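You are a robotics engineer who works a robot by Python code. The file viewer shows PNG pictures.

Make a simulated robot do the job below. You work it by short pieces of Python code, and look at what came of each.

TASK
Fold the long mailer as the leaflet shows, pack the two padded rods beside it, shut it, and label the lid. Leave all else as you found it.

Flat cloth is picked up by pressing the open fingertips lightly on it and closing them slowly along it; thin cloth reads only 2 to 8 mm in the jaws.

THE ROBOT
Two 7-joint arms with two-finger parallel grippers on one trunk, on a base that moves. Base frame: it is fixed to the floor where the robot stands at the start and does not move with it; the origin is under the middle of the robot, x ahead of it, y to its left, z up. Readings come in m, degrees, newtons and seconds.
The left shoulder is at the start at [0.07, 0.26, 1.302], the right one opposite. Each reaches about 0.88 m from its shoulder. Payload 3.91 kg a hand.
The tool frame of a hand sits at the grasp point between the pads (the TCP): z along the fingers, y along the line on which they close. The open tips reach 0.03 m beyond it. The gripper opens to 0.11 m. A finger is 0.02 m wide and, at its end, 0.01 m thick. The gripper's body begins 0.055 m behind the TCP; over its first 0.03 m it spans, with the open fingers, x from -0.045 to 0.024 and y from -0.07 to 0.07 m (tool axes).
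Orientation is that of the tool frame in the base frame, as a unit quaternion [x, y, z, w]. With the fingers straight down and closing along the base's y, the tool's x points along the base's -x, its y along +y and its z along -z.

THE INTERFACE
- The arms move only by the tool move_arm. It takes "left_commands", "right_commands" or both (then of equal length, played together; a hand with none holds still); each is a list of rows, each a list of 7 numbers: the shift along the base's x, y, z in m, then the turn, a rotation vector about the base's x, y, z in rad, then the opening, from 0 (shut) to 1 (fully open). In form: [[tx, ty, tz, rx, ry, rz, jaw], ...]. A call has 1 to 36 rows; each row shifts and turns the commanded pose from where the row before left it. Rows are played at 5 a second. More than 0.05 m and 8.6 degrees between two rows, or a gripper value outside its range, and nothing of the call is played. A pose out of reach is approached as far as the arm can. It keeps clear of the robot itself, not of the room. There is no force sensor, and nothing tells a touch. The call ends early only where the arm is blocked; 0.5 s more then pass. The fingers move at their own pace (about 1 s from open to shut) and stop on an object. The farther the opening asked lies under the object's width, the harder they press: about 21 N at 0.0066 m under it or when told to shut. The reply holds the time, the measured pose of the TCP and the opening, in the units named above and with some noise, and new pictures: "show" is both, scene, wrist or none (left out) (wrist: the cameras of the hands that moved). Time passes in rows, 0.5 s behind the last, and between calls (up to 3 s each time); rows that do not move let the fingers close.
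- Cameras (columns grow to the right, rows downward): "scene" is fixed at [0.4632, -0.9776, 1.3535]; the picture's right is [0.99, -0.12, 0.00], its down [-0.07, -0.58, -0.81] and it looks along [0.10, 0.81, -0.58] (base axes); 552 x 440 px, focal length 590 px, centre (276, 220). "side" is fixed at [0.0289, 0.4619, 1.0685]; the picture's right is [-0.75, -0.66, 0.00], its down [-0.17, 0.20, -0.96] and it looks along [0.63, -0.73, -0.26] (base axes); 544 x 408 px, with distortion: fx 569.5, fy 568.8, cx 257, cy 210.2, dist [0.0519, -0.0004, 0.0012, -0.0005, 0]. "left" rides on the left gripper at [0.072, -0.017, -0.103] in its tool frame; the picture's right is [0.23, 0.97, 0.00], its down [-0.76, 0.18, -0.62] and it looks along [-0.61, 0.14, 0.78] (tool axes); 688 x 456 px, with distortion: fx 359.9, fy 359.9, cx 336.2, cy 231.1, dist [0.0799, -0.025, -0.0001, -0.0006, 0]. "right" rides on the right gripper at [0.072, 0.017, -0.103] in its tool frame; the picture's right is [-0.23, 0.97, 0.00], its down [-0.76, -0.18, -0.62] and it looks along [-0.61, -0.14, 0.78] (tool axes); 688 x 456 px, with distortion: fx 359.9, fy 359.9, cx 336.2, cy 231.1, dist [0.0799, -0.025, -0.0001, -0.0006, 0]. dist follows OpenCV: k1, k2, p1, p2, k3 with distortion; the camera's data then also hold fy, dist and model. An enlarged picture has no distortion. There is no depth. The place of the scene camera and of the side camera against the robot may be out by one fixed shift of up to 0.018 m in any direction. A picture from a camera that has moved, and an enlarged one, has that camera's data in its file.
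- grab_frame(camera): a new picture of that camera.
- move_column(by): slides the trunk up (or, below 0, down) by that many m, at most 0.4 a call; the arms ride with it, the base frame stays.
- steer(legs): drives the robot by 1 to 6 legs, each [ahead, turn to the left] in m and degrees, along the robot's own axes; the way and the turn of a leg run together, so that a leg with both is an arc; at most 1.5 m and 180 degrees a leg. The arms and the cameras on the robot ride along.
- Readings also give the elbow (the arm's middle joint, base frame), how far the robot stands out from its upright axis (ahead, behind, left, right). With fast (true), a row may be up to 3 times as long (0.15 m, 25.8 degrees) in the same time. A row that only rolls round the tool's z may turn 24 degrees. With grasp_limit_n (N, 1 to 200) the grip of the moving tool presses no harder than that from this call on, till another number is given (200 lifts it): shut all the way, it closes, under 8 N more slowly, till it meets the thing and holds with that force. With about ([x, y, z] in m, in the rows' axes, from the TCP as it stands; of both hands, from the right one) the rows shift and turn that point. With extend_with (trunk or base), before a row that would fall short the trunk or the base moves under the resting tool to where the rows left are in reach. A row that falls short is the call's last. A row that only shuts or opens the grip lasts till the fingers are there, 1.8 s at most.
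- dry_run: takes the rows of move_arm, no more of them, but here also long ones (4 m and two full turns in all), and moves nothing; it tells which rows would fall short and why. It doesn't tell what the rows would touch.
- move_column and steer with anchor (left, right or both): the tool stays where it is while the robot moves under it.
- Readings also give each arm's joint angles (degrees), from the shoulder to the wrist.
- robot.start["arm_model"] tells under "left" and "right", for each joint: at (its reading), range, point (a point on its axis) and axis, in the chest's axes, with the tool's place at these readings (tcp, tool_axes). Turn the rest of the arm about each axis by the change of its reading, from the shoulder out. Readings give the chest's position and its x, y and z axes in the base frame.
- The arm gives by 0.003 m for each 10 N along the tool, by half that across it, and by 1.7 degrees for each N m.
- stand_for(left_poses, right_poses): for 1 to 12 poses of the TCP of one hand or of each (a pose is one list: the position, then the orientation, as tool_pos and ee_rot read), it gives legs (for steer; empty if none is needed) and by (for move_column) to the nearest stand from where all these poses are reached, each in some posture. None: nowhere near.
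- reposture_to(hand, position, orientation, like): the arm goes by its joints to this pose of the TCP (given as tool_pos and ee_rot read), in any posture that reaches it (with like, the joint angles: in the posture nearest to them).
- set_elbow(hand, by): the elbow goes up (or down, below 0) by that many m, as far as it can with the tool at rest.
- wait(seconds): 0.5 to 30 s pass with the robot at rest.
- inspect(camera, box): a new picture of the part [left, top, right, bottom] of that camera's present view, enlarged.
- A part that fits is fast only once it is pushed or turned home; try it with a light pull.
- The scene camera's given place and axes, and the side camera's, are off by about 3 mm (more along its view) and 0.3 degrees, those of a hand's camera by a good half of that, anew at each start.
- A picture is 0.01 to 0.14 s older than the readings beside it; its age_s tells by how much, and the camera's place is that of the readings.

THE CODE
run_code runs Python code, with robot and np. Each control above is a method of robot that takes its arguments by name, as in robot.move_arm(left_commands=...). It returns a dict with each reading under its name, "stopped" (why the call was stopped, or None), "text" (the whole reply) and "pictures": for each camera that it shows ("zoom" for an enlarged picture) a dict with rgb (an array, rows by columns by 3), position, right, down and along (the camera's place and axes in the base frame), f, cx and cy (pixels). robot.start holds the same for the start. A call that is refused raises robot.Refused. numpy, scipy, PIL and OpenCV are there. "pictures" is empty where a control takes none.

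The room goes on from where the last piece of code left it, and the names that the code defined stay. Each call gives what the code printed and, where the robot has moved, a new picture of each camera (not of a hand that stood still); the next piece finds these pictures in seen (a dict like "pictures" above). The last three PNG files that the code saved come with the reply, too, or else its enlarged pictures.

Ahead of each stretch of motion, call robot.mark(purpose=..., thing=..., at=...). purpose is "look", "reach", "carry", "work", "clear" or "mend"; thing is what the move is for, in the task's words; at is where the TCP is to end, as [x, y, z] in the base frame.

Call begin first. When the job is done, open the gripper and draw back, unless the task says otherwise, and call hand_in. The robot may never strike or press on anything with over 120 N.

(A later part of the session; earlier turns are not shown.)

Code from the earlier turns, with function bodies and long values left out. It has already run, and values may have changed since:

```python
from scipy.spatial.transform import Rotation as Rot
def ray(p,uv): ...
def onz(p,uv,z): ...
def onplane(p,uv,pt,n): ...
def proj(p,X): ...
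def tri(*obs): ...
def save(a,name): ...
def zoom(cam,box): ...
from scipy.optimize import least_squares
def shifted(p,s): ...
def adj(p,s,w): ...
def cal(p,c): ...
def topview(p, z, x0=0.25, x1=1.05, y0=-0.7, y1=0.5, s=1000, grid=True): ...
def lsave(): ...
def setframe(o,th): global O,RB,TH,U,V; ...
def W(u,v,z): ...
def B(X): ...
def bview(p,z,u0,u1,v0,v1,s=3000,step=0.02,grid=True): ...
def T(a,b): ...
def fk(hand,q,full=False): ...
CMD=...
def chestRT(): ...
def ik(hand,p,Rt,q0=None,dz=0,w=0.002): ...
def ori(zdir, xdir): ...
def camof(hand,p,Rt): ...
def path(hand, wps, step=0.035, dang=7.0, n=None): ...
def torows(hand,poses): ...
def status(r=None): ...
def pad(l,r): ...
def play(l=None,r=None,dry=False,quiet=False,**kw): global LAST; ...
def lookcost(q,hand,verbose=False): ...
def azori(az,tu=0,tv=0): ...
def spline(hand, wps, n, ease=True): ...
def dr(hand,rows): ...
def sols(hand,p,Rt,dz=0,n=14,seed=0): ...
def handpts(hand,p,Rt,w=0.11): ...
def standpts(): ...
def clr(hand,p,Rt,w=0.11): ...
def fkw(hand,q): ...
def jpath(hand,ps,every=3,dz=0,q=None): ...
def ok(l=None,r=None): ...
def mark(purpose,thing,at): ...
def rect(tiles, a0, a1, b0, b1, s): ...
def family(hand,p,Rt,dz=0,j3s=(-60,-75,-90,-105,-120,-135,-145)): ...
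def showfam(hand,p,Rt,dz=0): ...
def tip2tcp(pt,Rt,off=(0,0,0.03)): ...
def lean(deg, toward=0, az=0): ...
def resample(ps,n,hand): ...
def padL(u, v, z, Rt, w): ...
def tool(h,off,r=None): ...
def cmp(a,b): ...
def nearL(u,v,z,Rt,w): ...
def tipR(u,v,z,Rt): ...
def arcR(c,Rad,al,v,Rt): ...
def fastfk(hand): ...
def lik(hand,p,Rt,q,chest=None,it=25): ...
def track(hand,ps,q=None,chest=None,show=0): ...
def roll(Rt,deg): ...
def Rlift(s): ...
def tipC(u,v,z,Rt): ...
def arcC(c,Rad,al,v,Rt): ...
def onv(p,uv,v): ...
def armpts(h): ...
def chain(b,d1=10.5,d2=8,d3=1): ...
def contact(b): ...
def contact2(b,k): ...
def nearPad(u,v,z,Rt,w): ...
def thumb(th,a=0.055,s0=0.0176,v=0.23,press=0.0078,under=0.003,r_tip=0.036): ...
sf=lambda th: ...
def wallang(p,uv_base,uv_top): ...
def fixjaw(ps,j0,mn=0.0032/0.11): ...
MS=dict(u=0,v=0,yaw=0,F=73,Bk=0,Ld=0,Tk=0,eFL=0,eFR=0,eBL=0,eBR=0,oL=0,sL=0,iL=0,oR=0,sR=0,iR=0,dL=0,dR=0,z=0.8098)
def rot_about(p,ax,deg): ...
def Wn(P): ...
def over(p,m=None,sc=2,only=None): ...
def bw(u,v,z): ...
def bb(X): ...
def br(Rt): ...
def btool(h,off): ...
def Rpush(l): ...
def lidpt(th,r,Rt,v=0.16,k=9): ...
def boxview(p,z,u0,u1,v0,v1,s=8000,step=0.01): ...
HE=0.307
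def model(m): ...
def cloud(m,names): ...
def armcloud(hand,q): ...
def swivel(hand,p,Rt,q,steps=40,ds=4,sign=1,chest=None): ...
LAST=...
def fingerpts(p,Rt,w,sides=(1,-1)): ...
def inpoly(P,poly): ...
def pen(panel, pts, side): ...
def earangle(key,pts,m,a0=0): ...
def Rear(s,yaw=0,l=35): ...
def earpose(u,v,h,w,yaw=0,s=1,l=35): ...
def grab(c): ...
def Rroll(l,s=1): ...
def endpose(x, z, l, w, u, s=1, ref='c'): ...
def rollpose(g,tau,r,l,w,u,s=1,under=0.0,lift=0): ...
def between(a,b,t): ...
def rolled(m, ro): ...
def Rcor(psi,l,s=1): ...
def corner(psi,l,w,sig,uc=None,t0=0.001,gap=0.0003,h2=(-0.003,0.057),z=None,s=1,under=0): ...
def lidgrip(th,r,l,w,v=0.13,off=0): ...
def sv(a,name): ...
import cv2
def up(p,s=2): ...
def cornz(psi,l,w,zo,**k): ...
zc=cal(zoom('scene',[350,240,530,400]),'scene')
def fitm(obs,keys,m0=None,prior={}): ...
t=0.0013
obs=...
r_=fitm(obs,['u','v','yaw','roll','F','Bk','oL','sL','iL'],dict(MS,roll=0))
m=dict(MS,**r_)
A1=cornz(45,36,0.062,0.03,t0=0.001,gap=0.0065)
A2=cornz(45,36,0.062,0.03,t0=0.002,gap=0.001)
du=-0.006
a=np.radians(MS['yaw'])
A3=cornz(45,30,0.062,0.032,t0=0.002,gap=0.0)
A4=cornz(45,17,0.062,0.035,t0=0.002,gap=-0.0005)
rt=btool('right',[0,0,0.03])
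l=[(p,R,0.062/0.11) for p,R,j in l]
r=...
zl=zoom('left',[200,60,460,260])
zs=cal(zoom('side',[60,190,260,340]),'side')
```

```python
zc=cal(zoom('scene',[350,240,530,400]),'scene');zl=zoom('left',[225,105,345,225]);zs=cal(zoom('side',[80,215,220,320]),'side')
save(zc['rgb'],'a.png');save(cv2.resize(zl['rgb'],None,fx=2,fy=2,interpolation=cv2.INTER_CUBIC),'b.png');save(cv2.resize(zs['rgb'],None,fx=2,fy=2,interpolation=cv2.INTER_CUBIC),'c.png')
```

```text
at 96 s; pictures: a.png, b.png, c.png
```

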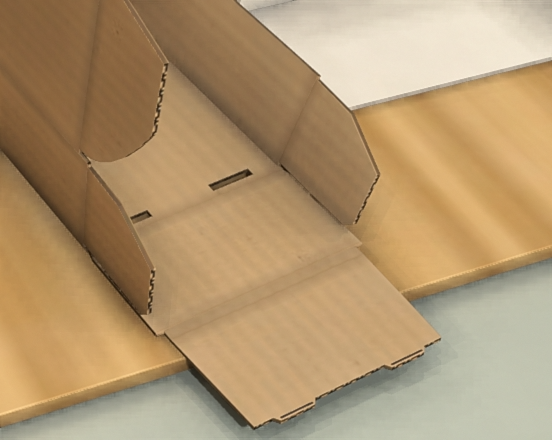

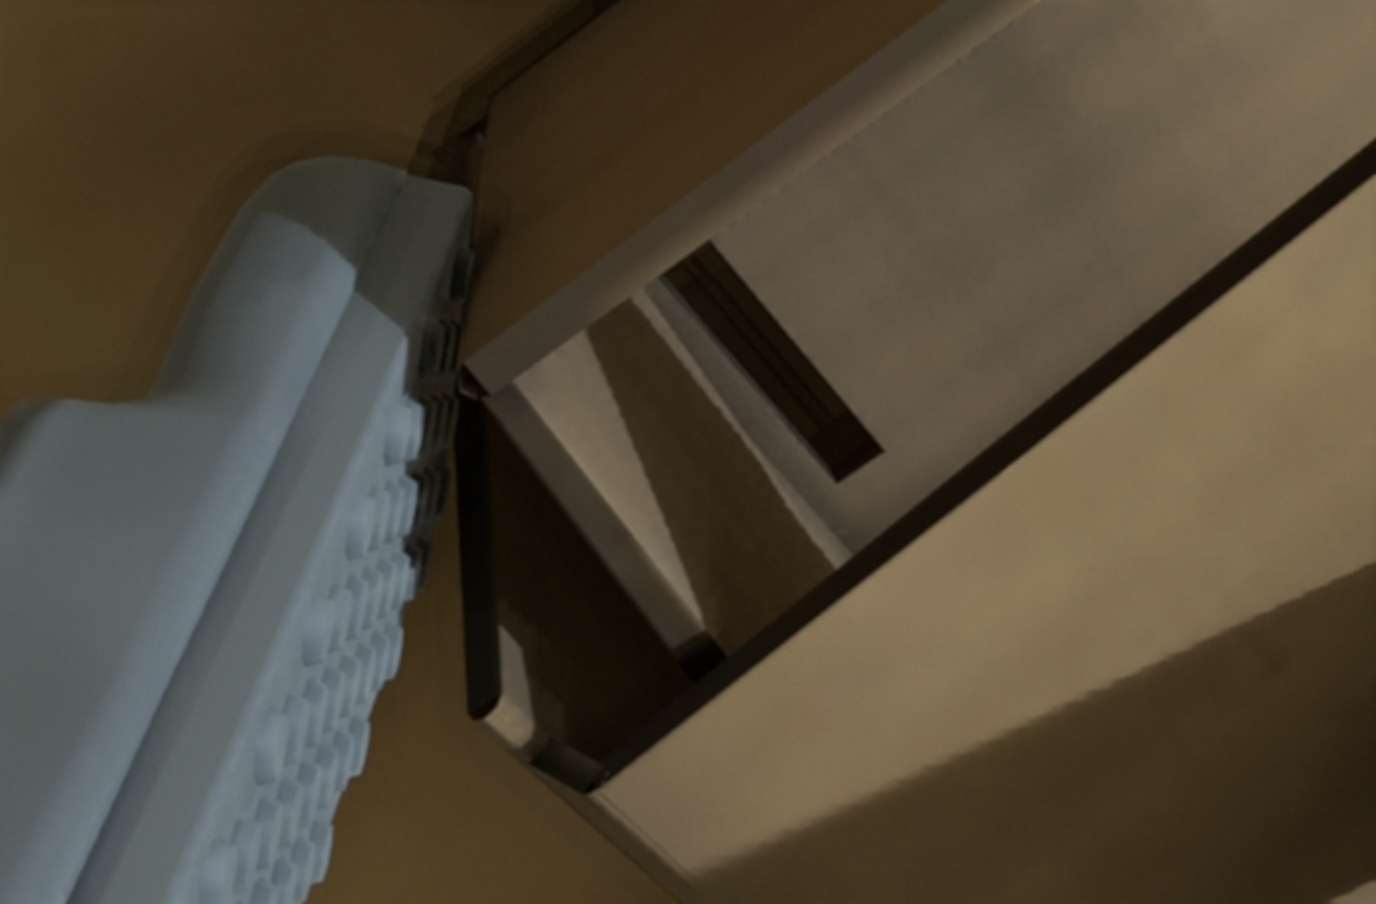

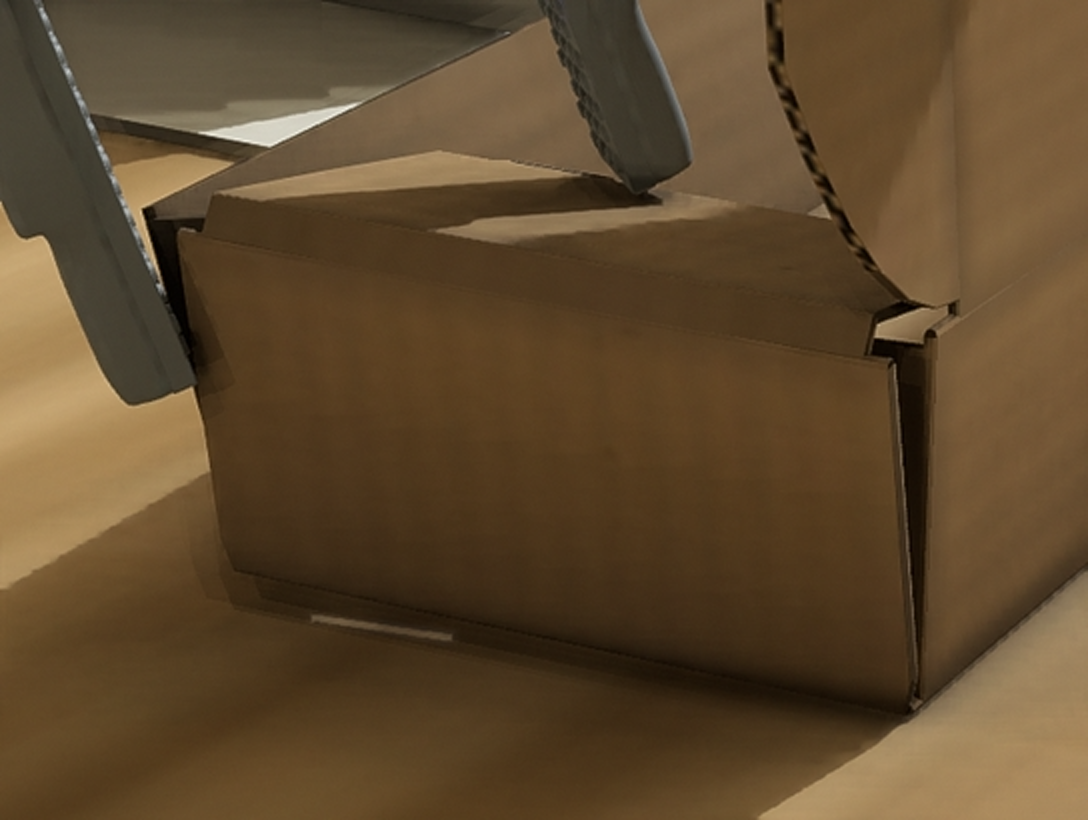

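```python
t=0.0013
obs=[(zc,(209,183),'slotR1',0,t),(zc,(249,169),'slotR1',1,t),(zc,(253,175),'slotR1',2,t),(zc,(213,190),'slotR1',3,t),(zc,(440,338),'iR',2,t),(zc,(253,426),'iR',11,t),(zc,(319,76),'F',1),
(zl,(442,226),'slotL1',0,t),(zl,(418,241),'slotL1',3,t),(zl,(238,190),'F',2),(zl,(242,354),'oL',2),(zl,(243,63),'oL',1),
(zs,(456,353),'oL',0),(zs,(116,285),'oL',1),(zs,(90,115),'oL',2),(zs,(446,181),'oL',3),(zs,(467,167),'Bk',3),(zs,(74,105),'F',2),(zs,(220,76),'iL',2),(zs,(438,156),'iL',0)]
print(MS)
r_=fitm(obs,['u','v','z','yaw','roll','pitch','F','Bk','oL','sL','iL'],dict(MS,roll=0,pitch=0))
m=dict(MS,**r_);M_=model(m)
print('corner',np.round(bb(Wn(M_['bot'][2])[0])-[0,HE,0.8098],4),'back',np.round(bb(Wn(M_['bot'][3])[0])-[0,HE,0.8098],4))
w_=LAST['left_gripper_width']
print('pads now',np.round(btool('left',[0,-w_/2,0.03])-[0,HE,0.8098],4),np.round(btool('left',[-0.01,w_/2,0.03])-[0,HE,0.8098],4))
save(over(zl,m),'a.png');save(over(zs,m),'b.png')
```

```text
{'u': np.float64(0.006839763406397622), 'v': np.float64(-0.0160896229029572), 'yaw': 6.6, 'F': 88, 'Bk': 89, 'Ld': 0, 'Tk': 0, 'eFL': 90, 'eFR': 0, 'eBL': 90, 'eBR': 0, 'oL': 90, 'sL': 30, 'iL': 70, 'oR': 0, 'sR': 0, 'iR': 0, 'dL': 0, 'dR': 0, 'z': 0.8098}
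{'u': 0.0068, 'v': -0.0178, 'z': 0.813, 'yaw': 6.5993, 'roll': -1.8102, 'pitch': -0.0828, 'F': 74.598, 'Bk': 88.0324, 'oL': 81.5206, 'sL': 38.787, 'iL': 68.4764} res [0.7 0.8 0.3 0.5 0.2 0.5 0.1 0.4 0.5 0.2 0.6 1.1 0.  0.9 0.9 0.8 0.  0.1 0.1 0.4]
corner [ 0.0536 -0.0017  0.0045] back [-0.054  -0.0017  0.0011]
pads now [0.0568 0.0007 0.035 ] [ 0.0068 -0.0353  0.0532]
at 96 s; pictures: a.png, b.png
```

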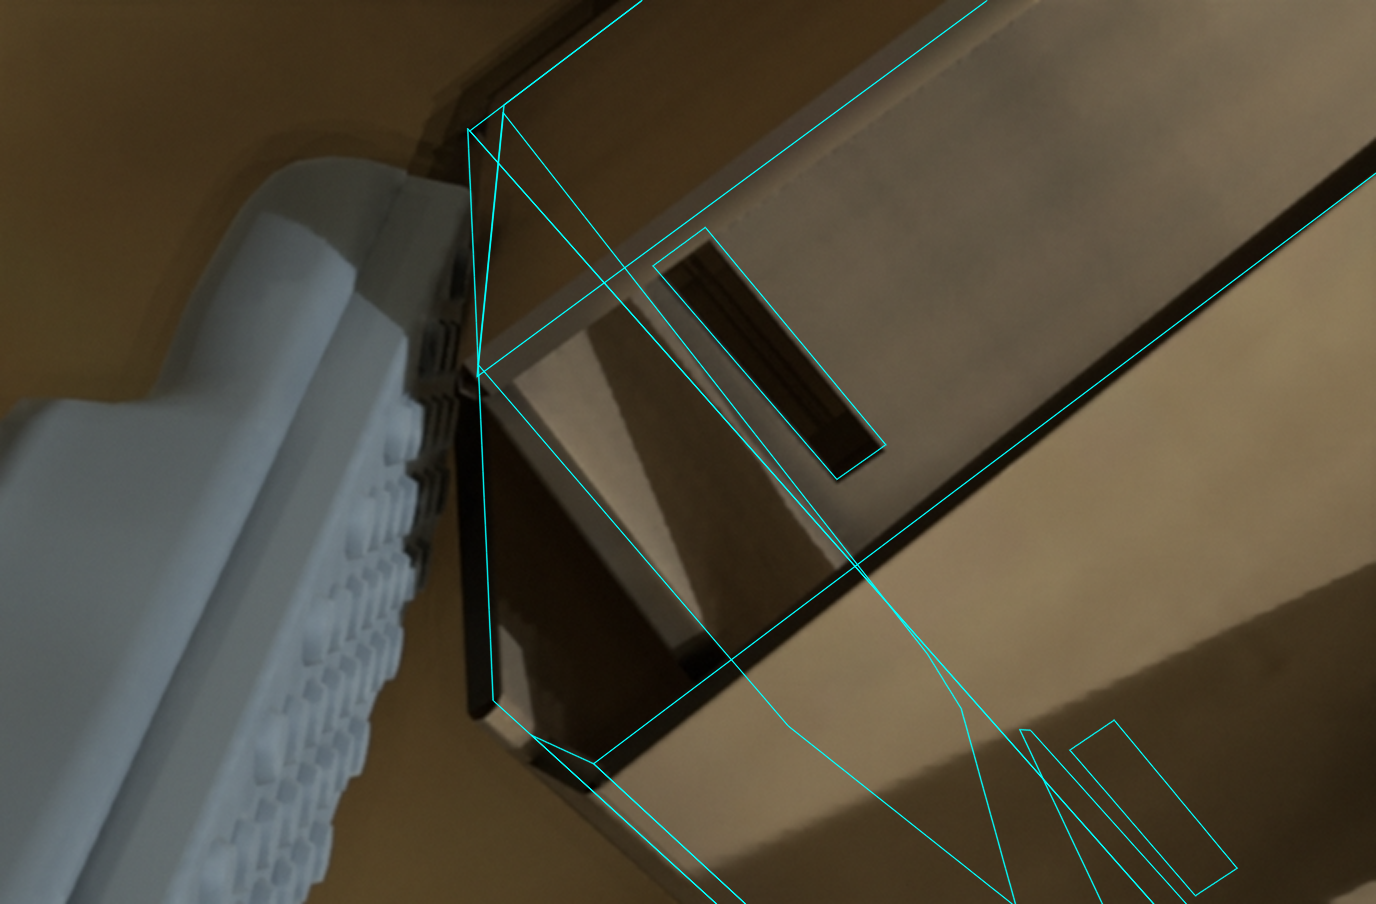

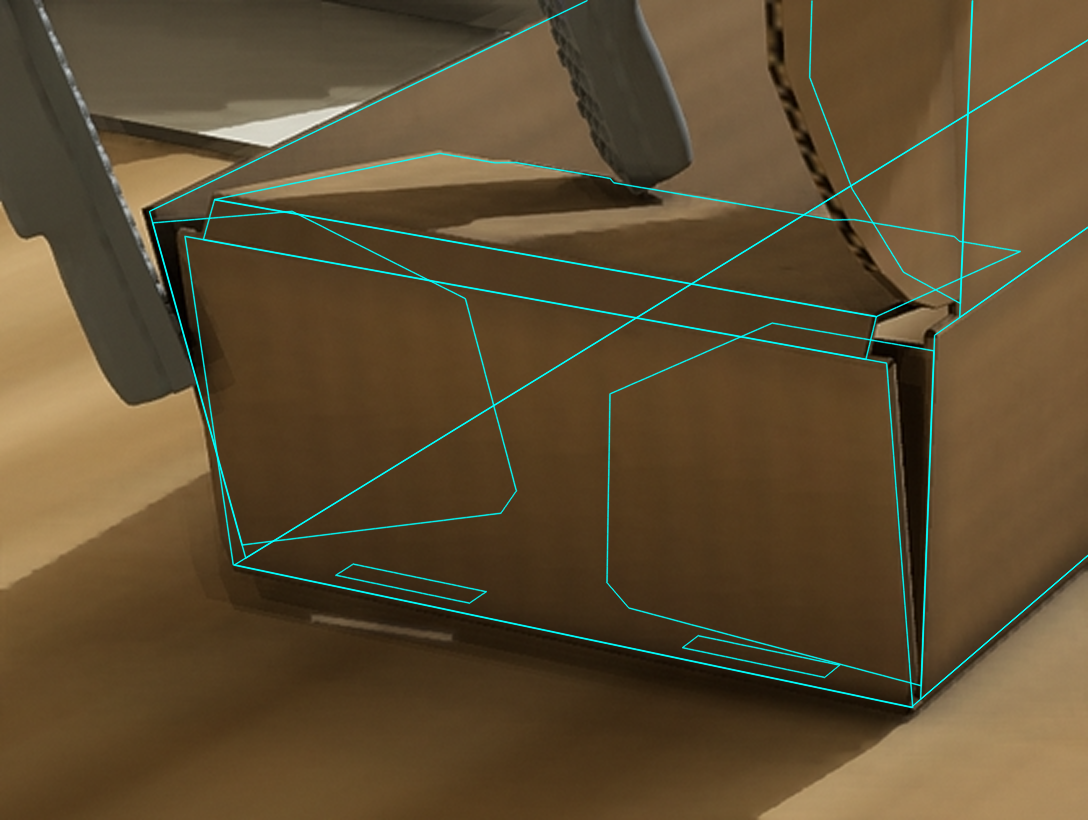

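```python
A=cornz(61,29,0.062,0.026,t0=0.004,gap=-0.003)
l=path('left',[A+(4,)])
for p,R,j in l: print(np.round(bb(p+R.apply([0,-0.031,0.03]))-[0,HE,0.8098],4),np.round(bb(p+R.apply([-0.01,0.031,0.03]))-[0,HE,0.8098],4))
cl=cloud(dict(MS,Bk=90),['Ld','Tk','dL','Bk']);print(cl.query(handpts('left',l[-1][0],l[-1][1],0.062))[0].min())
assert ok(l);print(track('left',l,show=4)[:3])
mark('work','long mailer: push the front wall and left end wall upright',l[-1][0])
o=play(l)
zl=zoom('left',[200,60,460,260]);zs=cal(zoom('side',[60,190,260,340]),'side')
save(np.hstack([zl['rgb'],over(zl,MS,1)]),'a.png');save(np.hstack([zs['rgb'],over(zs,MS,1)]),'b.png')
```

```text
[ 0.0549 -0.0013  0.0326] [ 0.0045 -0.0321  0.0538]
[ 0.0546 -0.0021  0.0303] [ 0.0031 -0.0286  0.0546]
[ 0.054  -0.0029  0.0281] [ 0.0019 -0.025   0.0553]
[ 0.0533 -0.0037  0.026 ] [ 0.001  -0.0212  0.0561]
0.04461100460890652
4 rows: every row is in reach
1 [  87.   17. -124.   81.  -43.   18.  -52.] 0.0 elb [-0.02  0.52  1.27] stand 0.139
4 [  86.   15. -127.   72.  -41.   34.  -67.] 0.0 elb [-0.02  0.51  1.26] stand 0.132
(np.float64(5.038336304312319e-06), np.float64(19.787024367983093), np.float64(5.784642917692942))
left box [0.0175 0.2865 0.8788] err(mm,box) [2.8 2.5 1.7] rot [-0.  -0.4 -0.1] w 0.064 q [85.8, 15.4, -126.9, 72.5, -41.2, 33.5, -67.0] elb [-0.0217  0.5142  1.2582]
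right box [-0.0647  0.1218  0.9713] err(mm,box) [-1.4 -0.8  0.6] rot [ 0.3  0.6 -0.3] w 0.0019 q [96.7, 5.3, -115.2, 97.6, -64.7, 4.0, 72.6] elb [-0.1441 -0.0788  1.3376]
t 97.4 stopped None chest [-0.0, -0.0002, 1.3032]
at 97 s; pictures: scene, left, side, a.png, b.png
```

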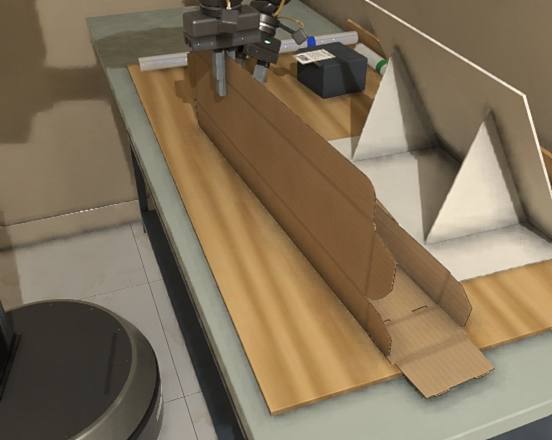

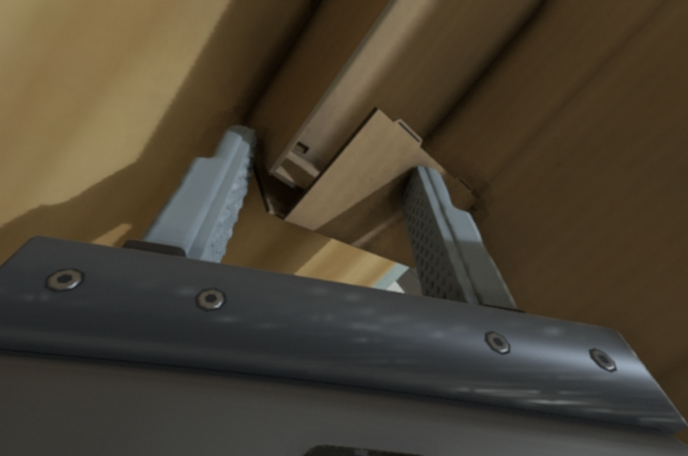

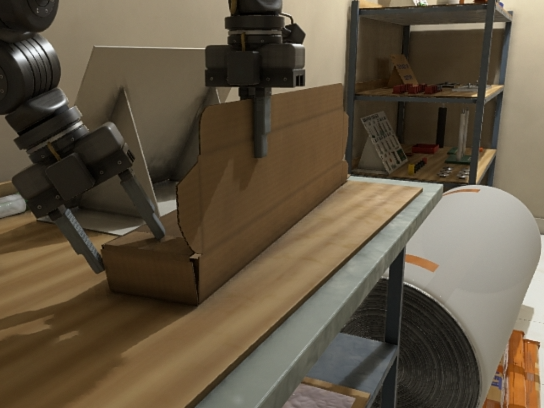

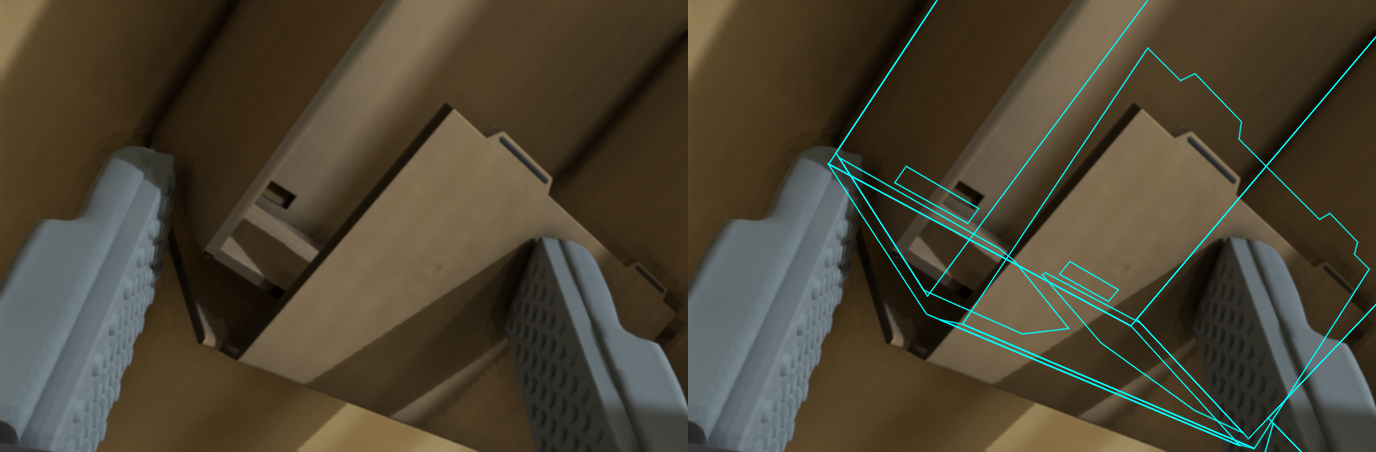

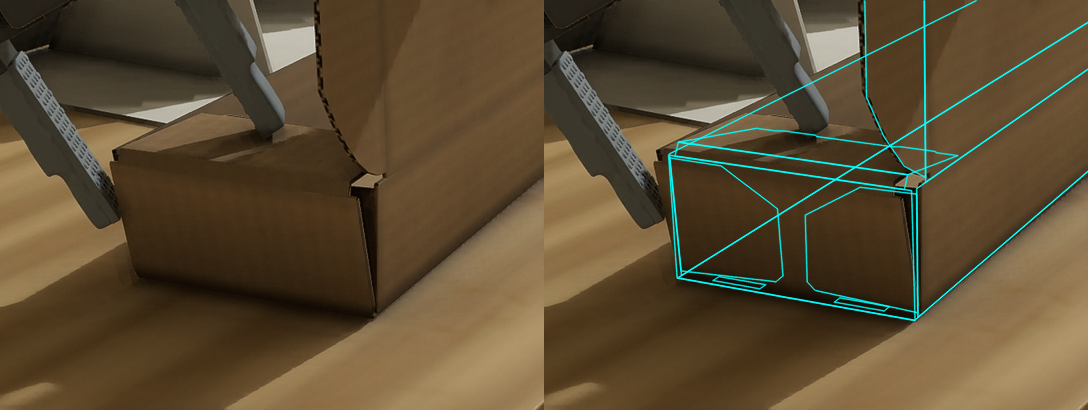

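```python
zc=cal(zoom('scene',[350,240,530,400]),'scene');zl=zoom('left',[225,105,345,225]);zs=cal(zoom('side',[80,215,220,320]),'side')
save(zc['rgb'],'a.png');save(cv2.resize(zl['rgb'],None,fx=2,fy=2,interpolation=cv2.INTER_CUBIC),'b.png');save(cv2.resize(zs['rgb'],None,fx=2,fy=2,interpolation=cv2.INTER_CUBIC),'c.png')
```

```text
at 97 s; pictures: a.png, b.png, c.png
```

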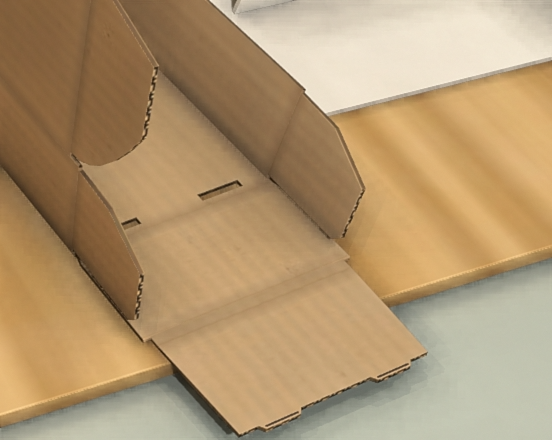

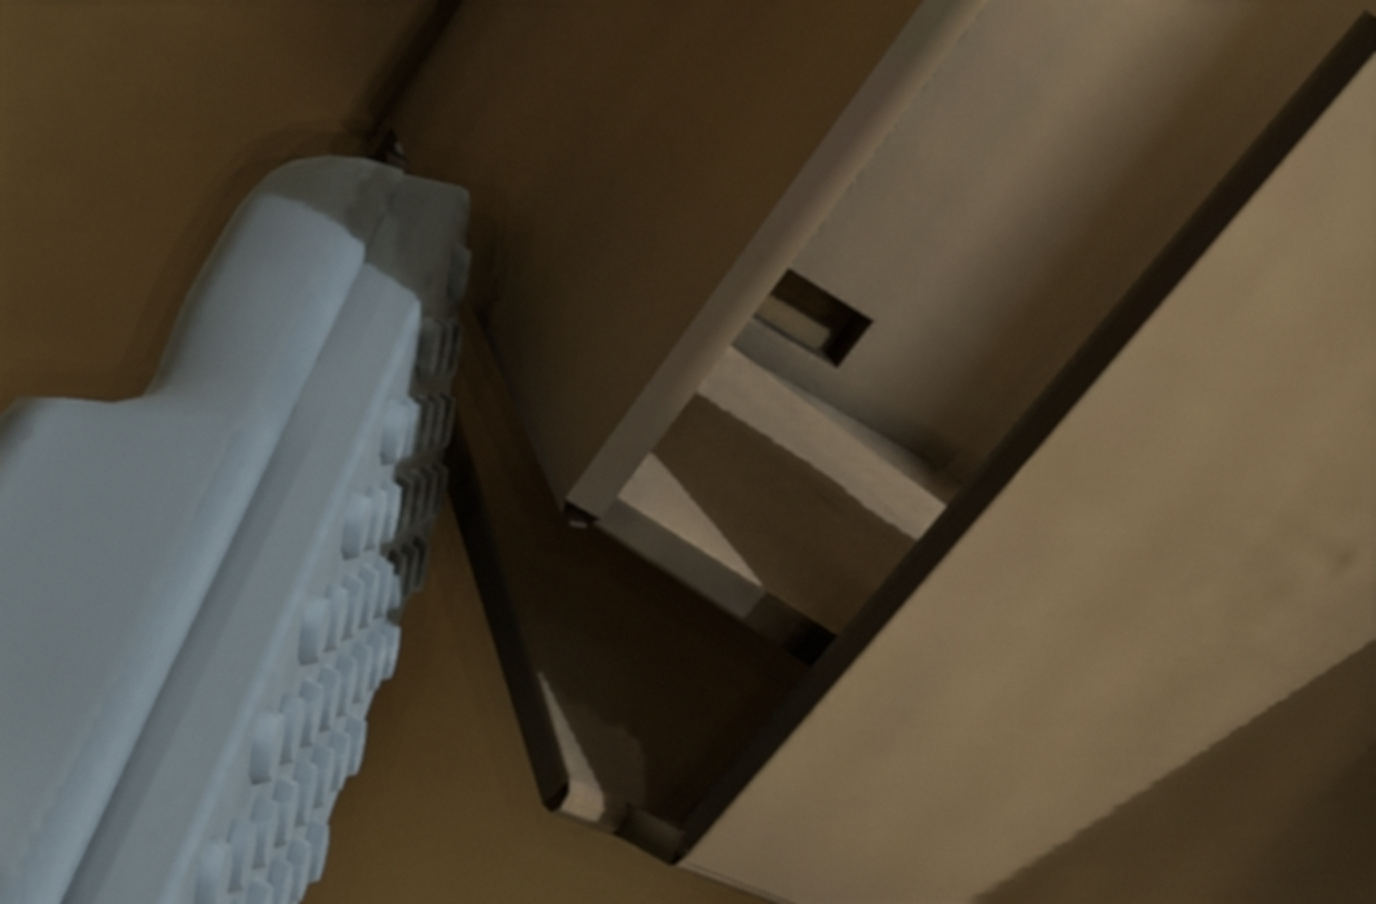

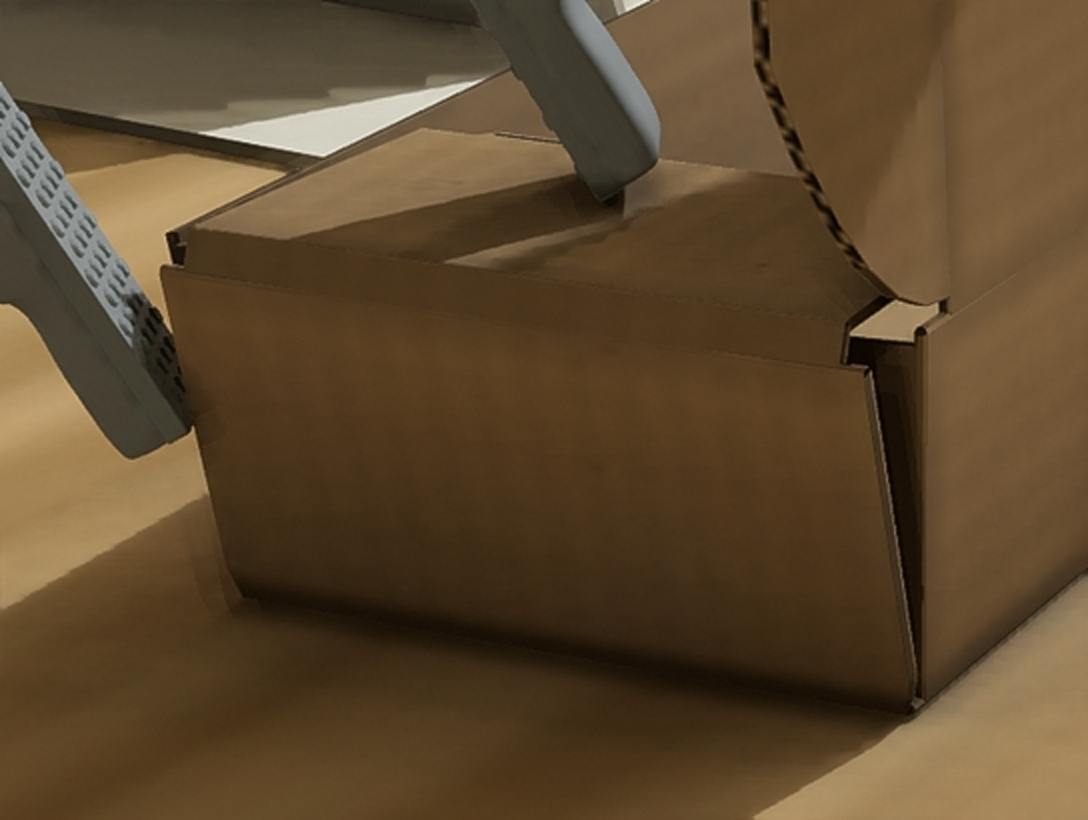

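```python
t=0.0013
obs=[(zc,(198,194),'slotR1',0,t),(zc,(238,180),'slotR1',1,t),(zc,(243,186),'slotR1',2,t),(zc,(202,201),'slotR1',3,t),(zc,(427,352),'iR',2,t),(zc,(237,432),'iR',11,t),(zc,(305,90),'F',1),
(zl,(437,160),'slotL1',0,t),(zl,(418,184),'slotL1',3,t),(zl,(290,255),'F',2),(zl,(279,399),'oL',2),
(zs,(456,353),'oL',0),(zs,(122,296),'oL',1),(zs,(82,134),'oL',2),(zs,(434,185),'oL',3),(zs,(462,166),'Bk',3),(zs,(85,117),'F',2),(zs,(210,65),'iL',2),(zs,(424,163),'iL',0)]
r_=fitm(obs,['u','v','z','yaw','roll','pitch','F','Bk','oL','sL','iL'],dict(MS,roll=0,pitch=0))
m=dict(MS,**r_);M_=model(m)
print('corner',np.round(bb(Wn(M_['bot'][2])[0])-[0,HE,0.8098],4),'back',np.round(bb(Wn(M_['bot'][3])[0])-[0,HE,0.8098],4))
w_=LAST['left_gripper_width']
print('pads now',np.round(btool('left',[0,-w_/2,0.03])-[0,HE,0.8098],4),np.round(btool('left',[-0.01,-w_/2,0.03])-[0,HE,0.8098],4),np.round(btool('left',[0.01,-w_/2,0.03])-[0,HE,0.8098],4),np.round(btool('left',[-0.01,w_/2,0.03])-[0,HE,0.8098],4))
def drawf(im,p,hand,sc=2):
    R=Rot.from_quat(LAST[hand+'_ee_rot']);P0=np.array(LAST[hand+'_tool_pos']);w=LAST[hand+'_gripper_width']
    for s in(1,-1):
        Q=P0+R.apply([[-0.01,s*w/2,0.03],[0.01,s*w/2,0.03],[0.01,s*w/2,0.0],[-0.01,s*w/2,0.0]]);uv=(proj(p,Q)+0.5)*sc-0.5
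        cv2.polylines(im,[np.round(uv).astype(np.int32)],True,(255,0,0),1,cv2.LINE_AA)
    return im
save(drawf(over(zl,m),zl,'left'),'a.png');save(drawf(over(zs,m),zs,'left'),'b.png')
```

```text
{'u': 0.0038, 'v': -0.0197, 'z': 0.8111, 'yaw': 5.8638, 'roll': 0.4839, 'pitch': -0.2481, 'F': 79.5558, 'Bk': 87.0234, 'oL': 78.4957, 'sL': 36.3756, 'iL': 64.6412} res [0.2 0.5 0.2 0.7 0.3 0.7 0.3 0.8 0.9 0.2 0.8 0.3 0.8 0.5 1.2 0.3 0.4 0.3 0.3]
corner [ 0.0543 -0.004  -0.0005] back [-0.0533 -0.0026  0.0004]
pads now [ 0.0575 -0.0011  0.0273] [0.0526 0.0076 0.0273] [ 0.0623 -0.0099  0.0274] [ 0.0034 -0.0194  0.058 ]
at 97 s; pictures: a.png, b.png
```

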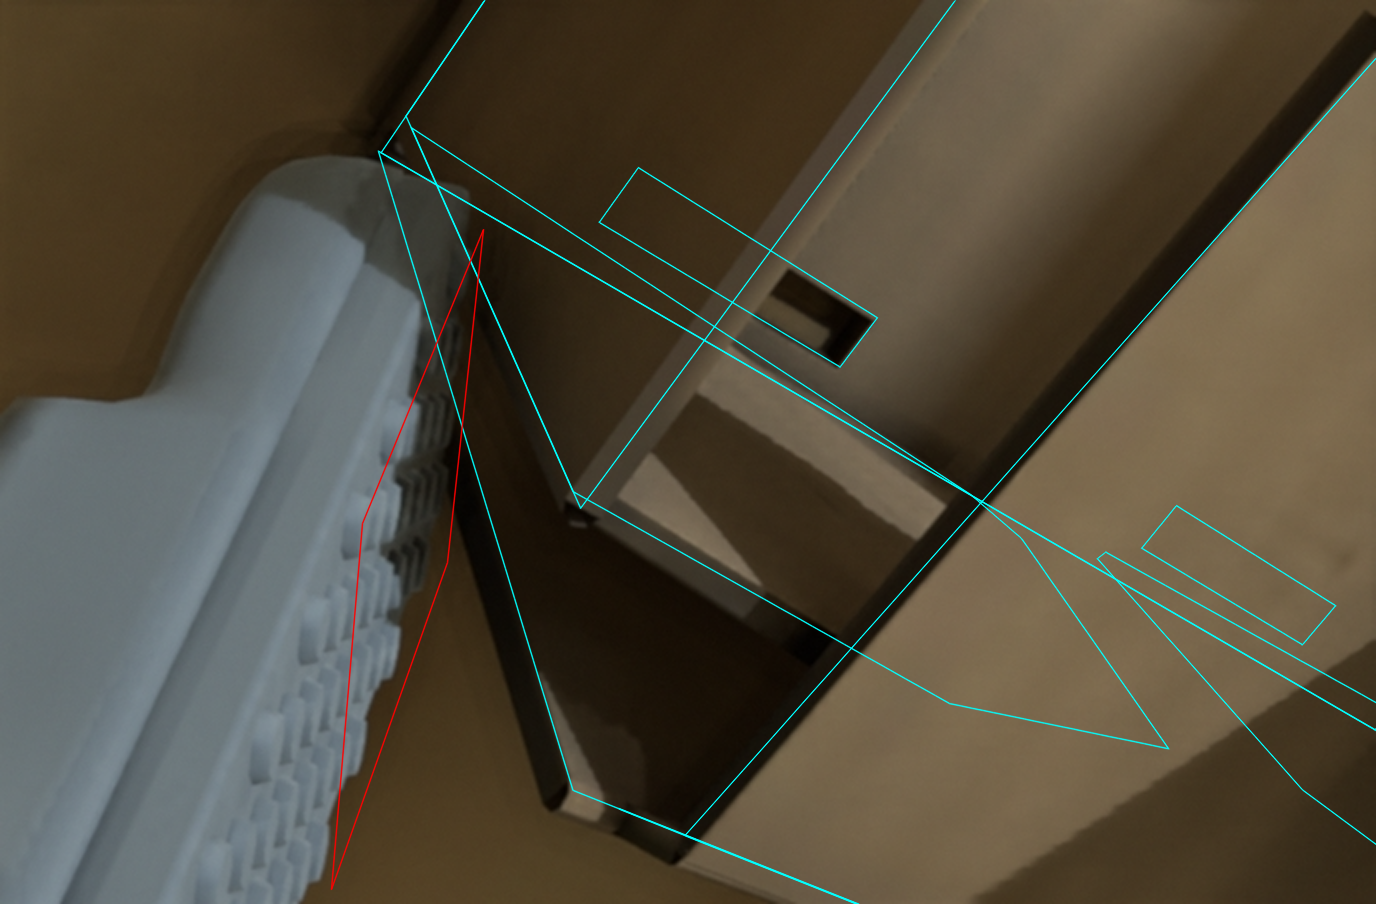

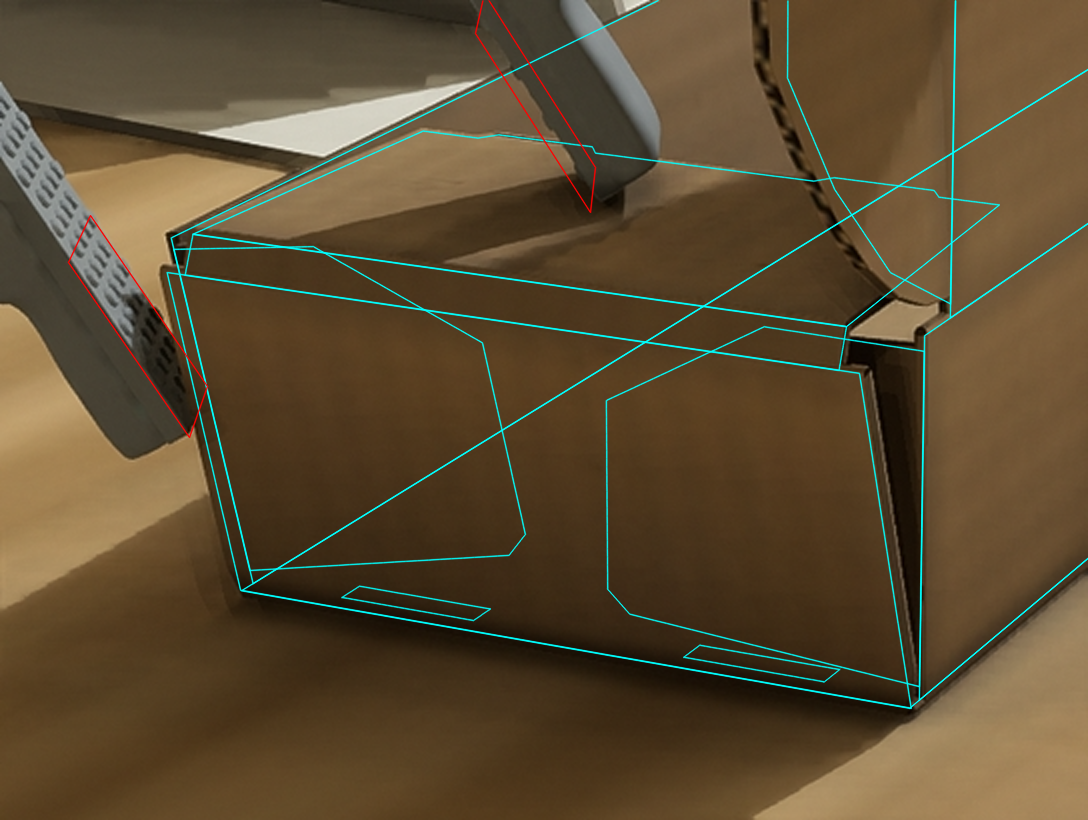

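```python
MS.update(u=0.0038,v=-0.0197,yaw=5.86,F=88,Bk=88,oL=89,sL=36,iL=60)
A=cornz(72,34,0.062,0.025,t0=0.005,gap=-0.0034);A0=cornz(70,33,0.062,0.0258,t0=0.002,gap=-0.002)
l=path('left',[A0+(2,),A+(2,)])
print(np.round(bb(CMD['left'][0]+CMD['left'][1].apply([0,-0.031,0.03]))-[0,HE,0.8098],4))
for p,R,j in l: print(np.round(bb(p+R.apply([0,-0.031,0.03]))-[0,HE,0.8098],4),np.round(bb(p+R.apply([-0.01,0.031,0.03]))-[0,HE,0.8098],4))
hp=np.array([B(x) for x in handpts('left',l[-1][0],l[-1][1],0.062)]);print('low pts near label',np.round(hp[(hp[:,0]>0.12)&(hp[:,2]<0.91)],3))
assert ok(l);print(track('left',l,show=4)[:3])
mark('work','long mailer: push the front wall and left end wall upright',l[-1][0])
o=play(l)
zl=zoom('left',[200,60,460,260]);zs=cal(zoom('side',[60,190,260,340]),'side')
save(np.hstack([zl['rgb'],over(zl,MS,1)]),'a.png');save(np.hstack([zs['rgb'],over(zs,MS,1)]),'b.png')
```

```text
[0.0528 0.0003 0.026 ]
[ 0.0529 -0.0005  0.0259] [ 0.0005 -0.0138  0.0578]
[ 0.0528 -0.0013  0.0258] [ 0.0005 -0.0097  0.0596]
[ 0.0526 -0.0029  0.0254] [ 0.0004 -0.0103  0.0596]
[ 0.0523 -0.0045  0.025 ] [ 0.0003 -0.0109  0.0597]
low pts near label [[0.123 0.304 0.908]]
4 rows: every row is in reach
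1 [  86.   13. -129.   68.  -41.   40.  -72.] 0.0 elb [-0.02  0.5   1.26] stand 0.128
4 [  85.    9. -134.   62.  -41.   49.  -79.] 0.0 elb [-0.02  0.47  1.25] stand 0.12
(np.float64(4.121284732178829e-06), np.float64(13.264731676337874), np.float64(6.144057303994437))
left box [0.0191 0.2858 0.8792] err(mm,box) [2.3 2.8 2.2] rot [ 0.2 -0.4  0.1] w 0.0634 q [85.0, 9.5, -130.7, 61.5, -45.6, 47.3, -81.8] elb [-0.0237  0.4749  1.2495]
right box [-0.065   0.1214  0.9714] err(mm,box) [-1.7 -1.2  0.7] rot [ 0.2  0.6 -0.4] w 0.0019 q [97.0, 5.3, -115.0, 97.8, -64.9, 4.3, 72.7] elb [-0.1448 -0.0756  1.3353]
t 98.6 stopped None chest [-0.0007, 0.0012, 1.3013]
at 99 s; pictures: scene, left, side, a.png, b.png
```

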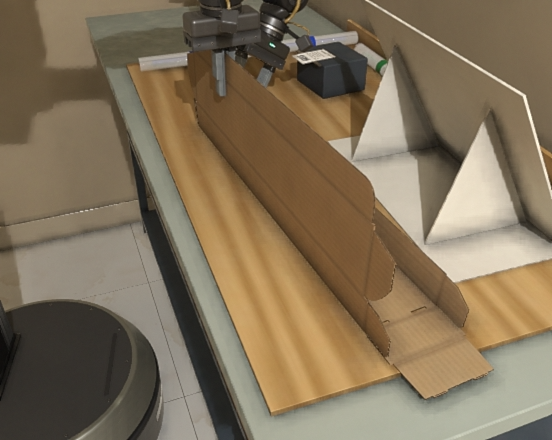

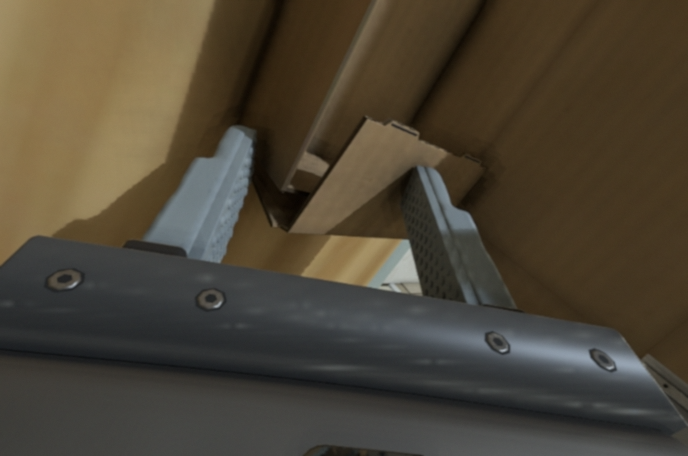

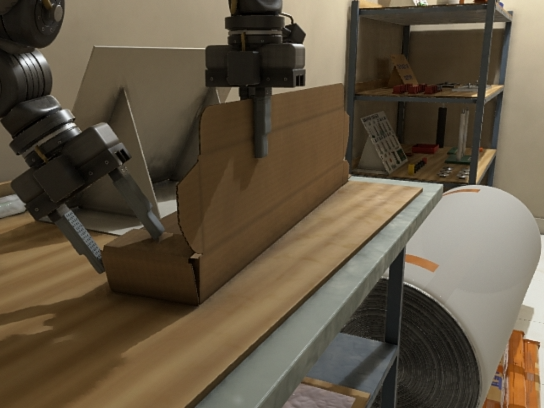

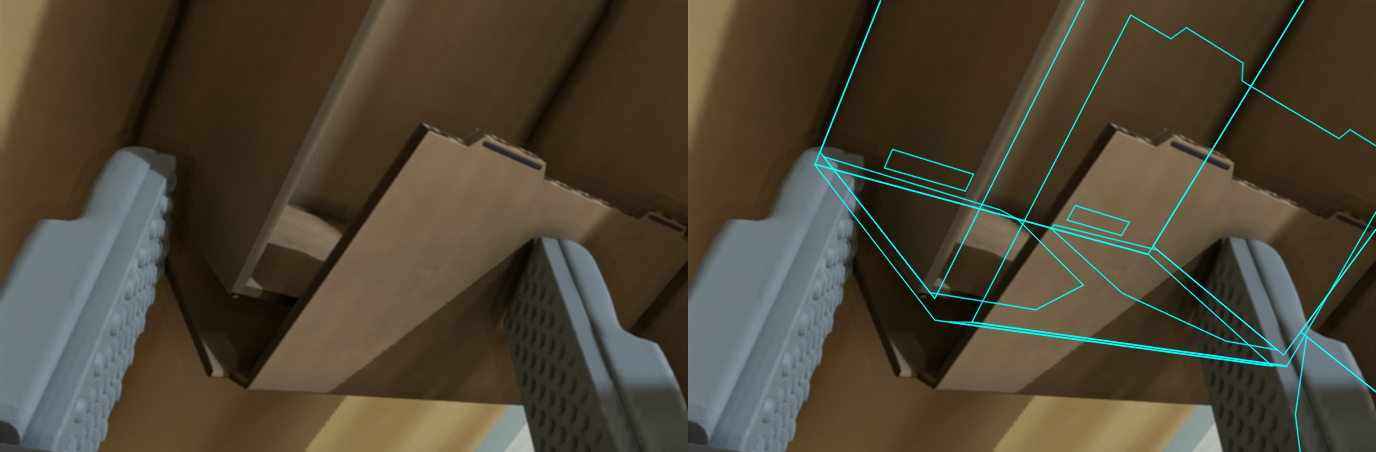

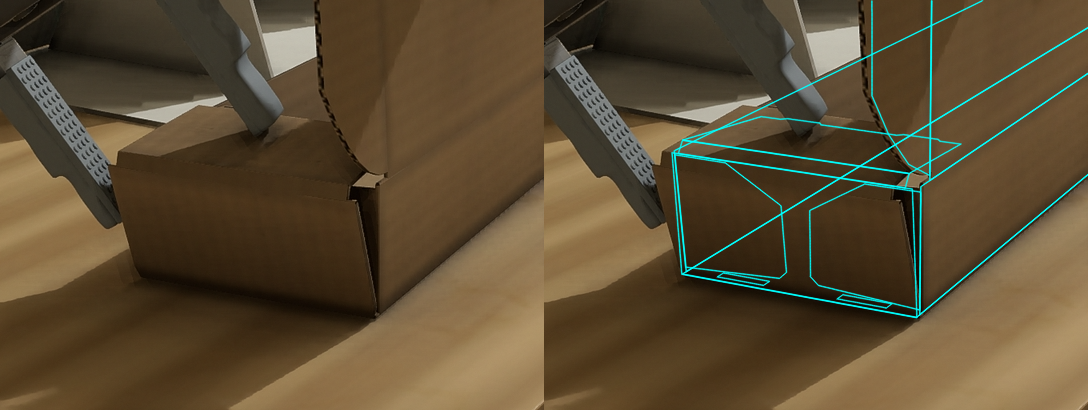

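```python
zc=cal(zoom('scene',[350,240,530,400]),'scene');zl=zoom('left',[230,115,350,245]);zs=cal(zoom('side',[80,215,220,320]),'side')
save(zc['rgb'],'a.png');save(cv2.resize(zl['rgb'],None,fx=2,fy=2,interpolation=cv2.INTER_CUBIC),'b.png');save(cv2.resize(zs['rgb'],None,fx=2,fy=2,interpolation=cv2.INTER_CUBIC),'c.png')
```

```text
at 99 s; pictures: a.png, b.png, c.png
```

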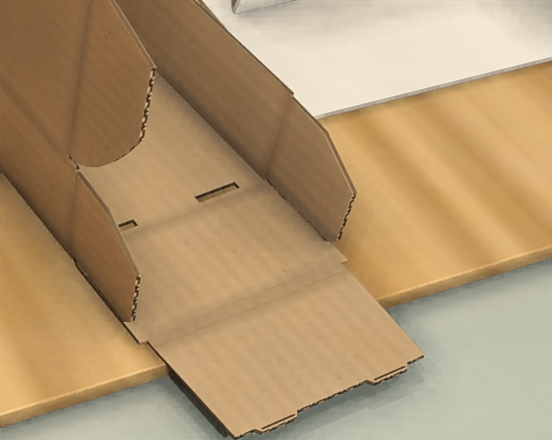

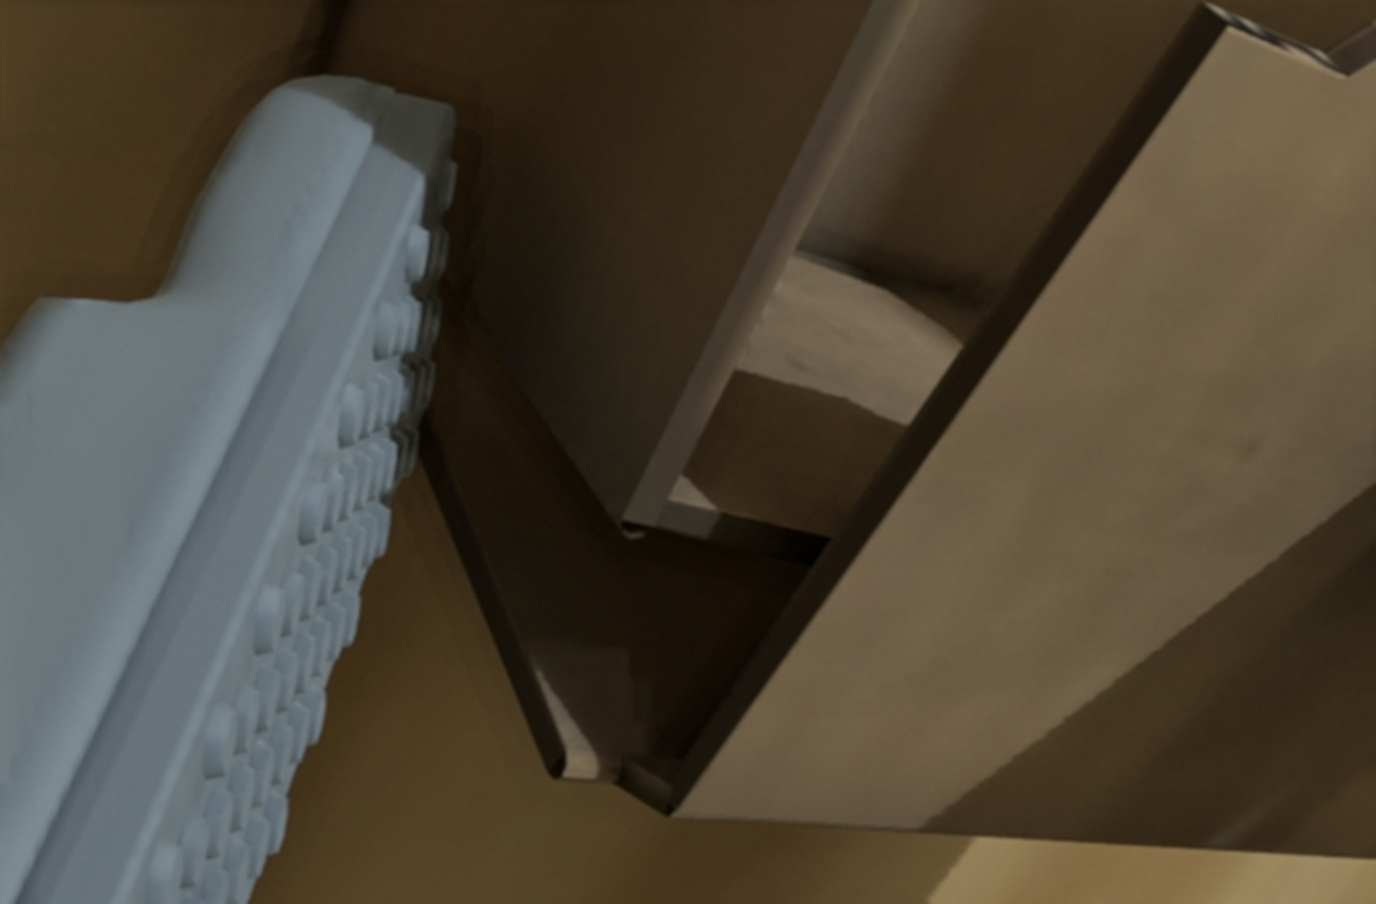

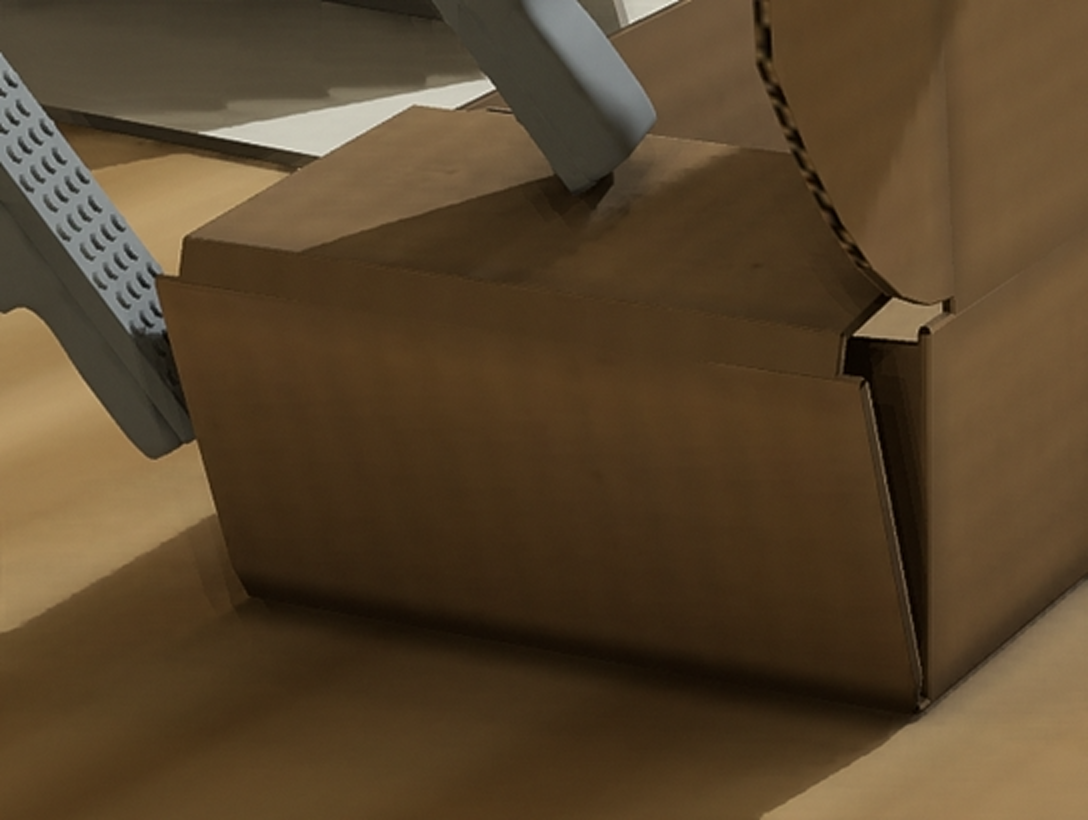

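```python
A=cornz(65,32,0.062,0.026,t0=0.0105,gap=-0.0075)
l=path('left',[A+(3,)])
print(np.round(bb(CMD['left'][0]+CMD['left'][1].apply([0,-0.031,0.03]))-[0,HE,0.8098],4))
for p,R,j in l: print(np.round(bb(p+R.apply([0,-0.031,0.03]))-[0,HE,0.8098],4),np.round(bb(p+R.apply([-0.01,0.031,0.03]))-[0,HE,0.8098],4))
assert ok(l)
mark('work','long mailer: push the left end wall upright',l[-1][0])
o=play(l)
zl=zoom('left',[200,60,460,260]);zs=cal(zoom('side',[60,190,260,340]),'side')
save(np.hstack([zl['rgb'],over(zl,MS,1)]),'a.png');save(np.hstack([zs['rgb'],over(zs,MS,1)]),'b.png')
```

```text
[ 0.0523 -0.0045  0.025 ]
[ 0.0521 -0.0068  0.0253] [ 0.0001 -0.0154  0.0594]
[ 0.0519 -0.0091  0.0257] [-0.0001 -0.02    0.0591]
[ 0.0516 -0.0114  0.026 ] [-0.0002 -0.0245  0.0589]
3 rows: every row is in reach
left box [0.0176 0.2757 0.8792] err(mm,box) [1.6 1.4 1.5] rot [-0.  -0.3 -0. ] w 0.0636 q [84.3, 12.5, -125.6, 65.9, -45.6, 39.8, -74.8] elb [-0.0236  0.4923  1.2482]
right box [-0.0649  0.1213  0.9713] err(mm,box) [-1.5 -1.3  0.6] rot [ 0.2  0.6 -0.3] w 0.0019 q [97.0, 5.3, -115.1, 97.7, -64.9, 4.3, 72.6] elb [-0.1448 -0.0756  1.3353]
t 99.6 stopped None chest [-0.0006, 0.0012, 1.3015]
at 100 s; pictures: scene, left, side, a.png, b.png
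```

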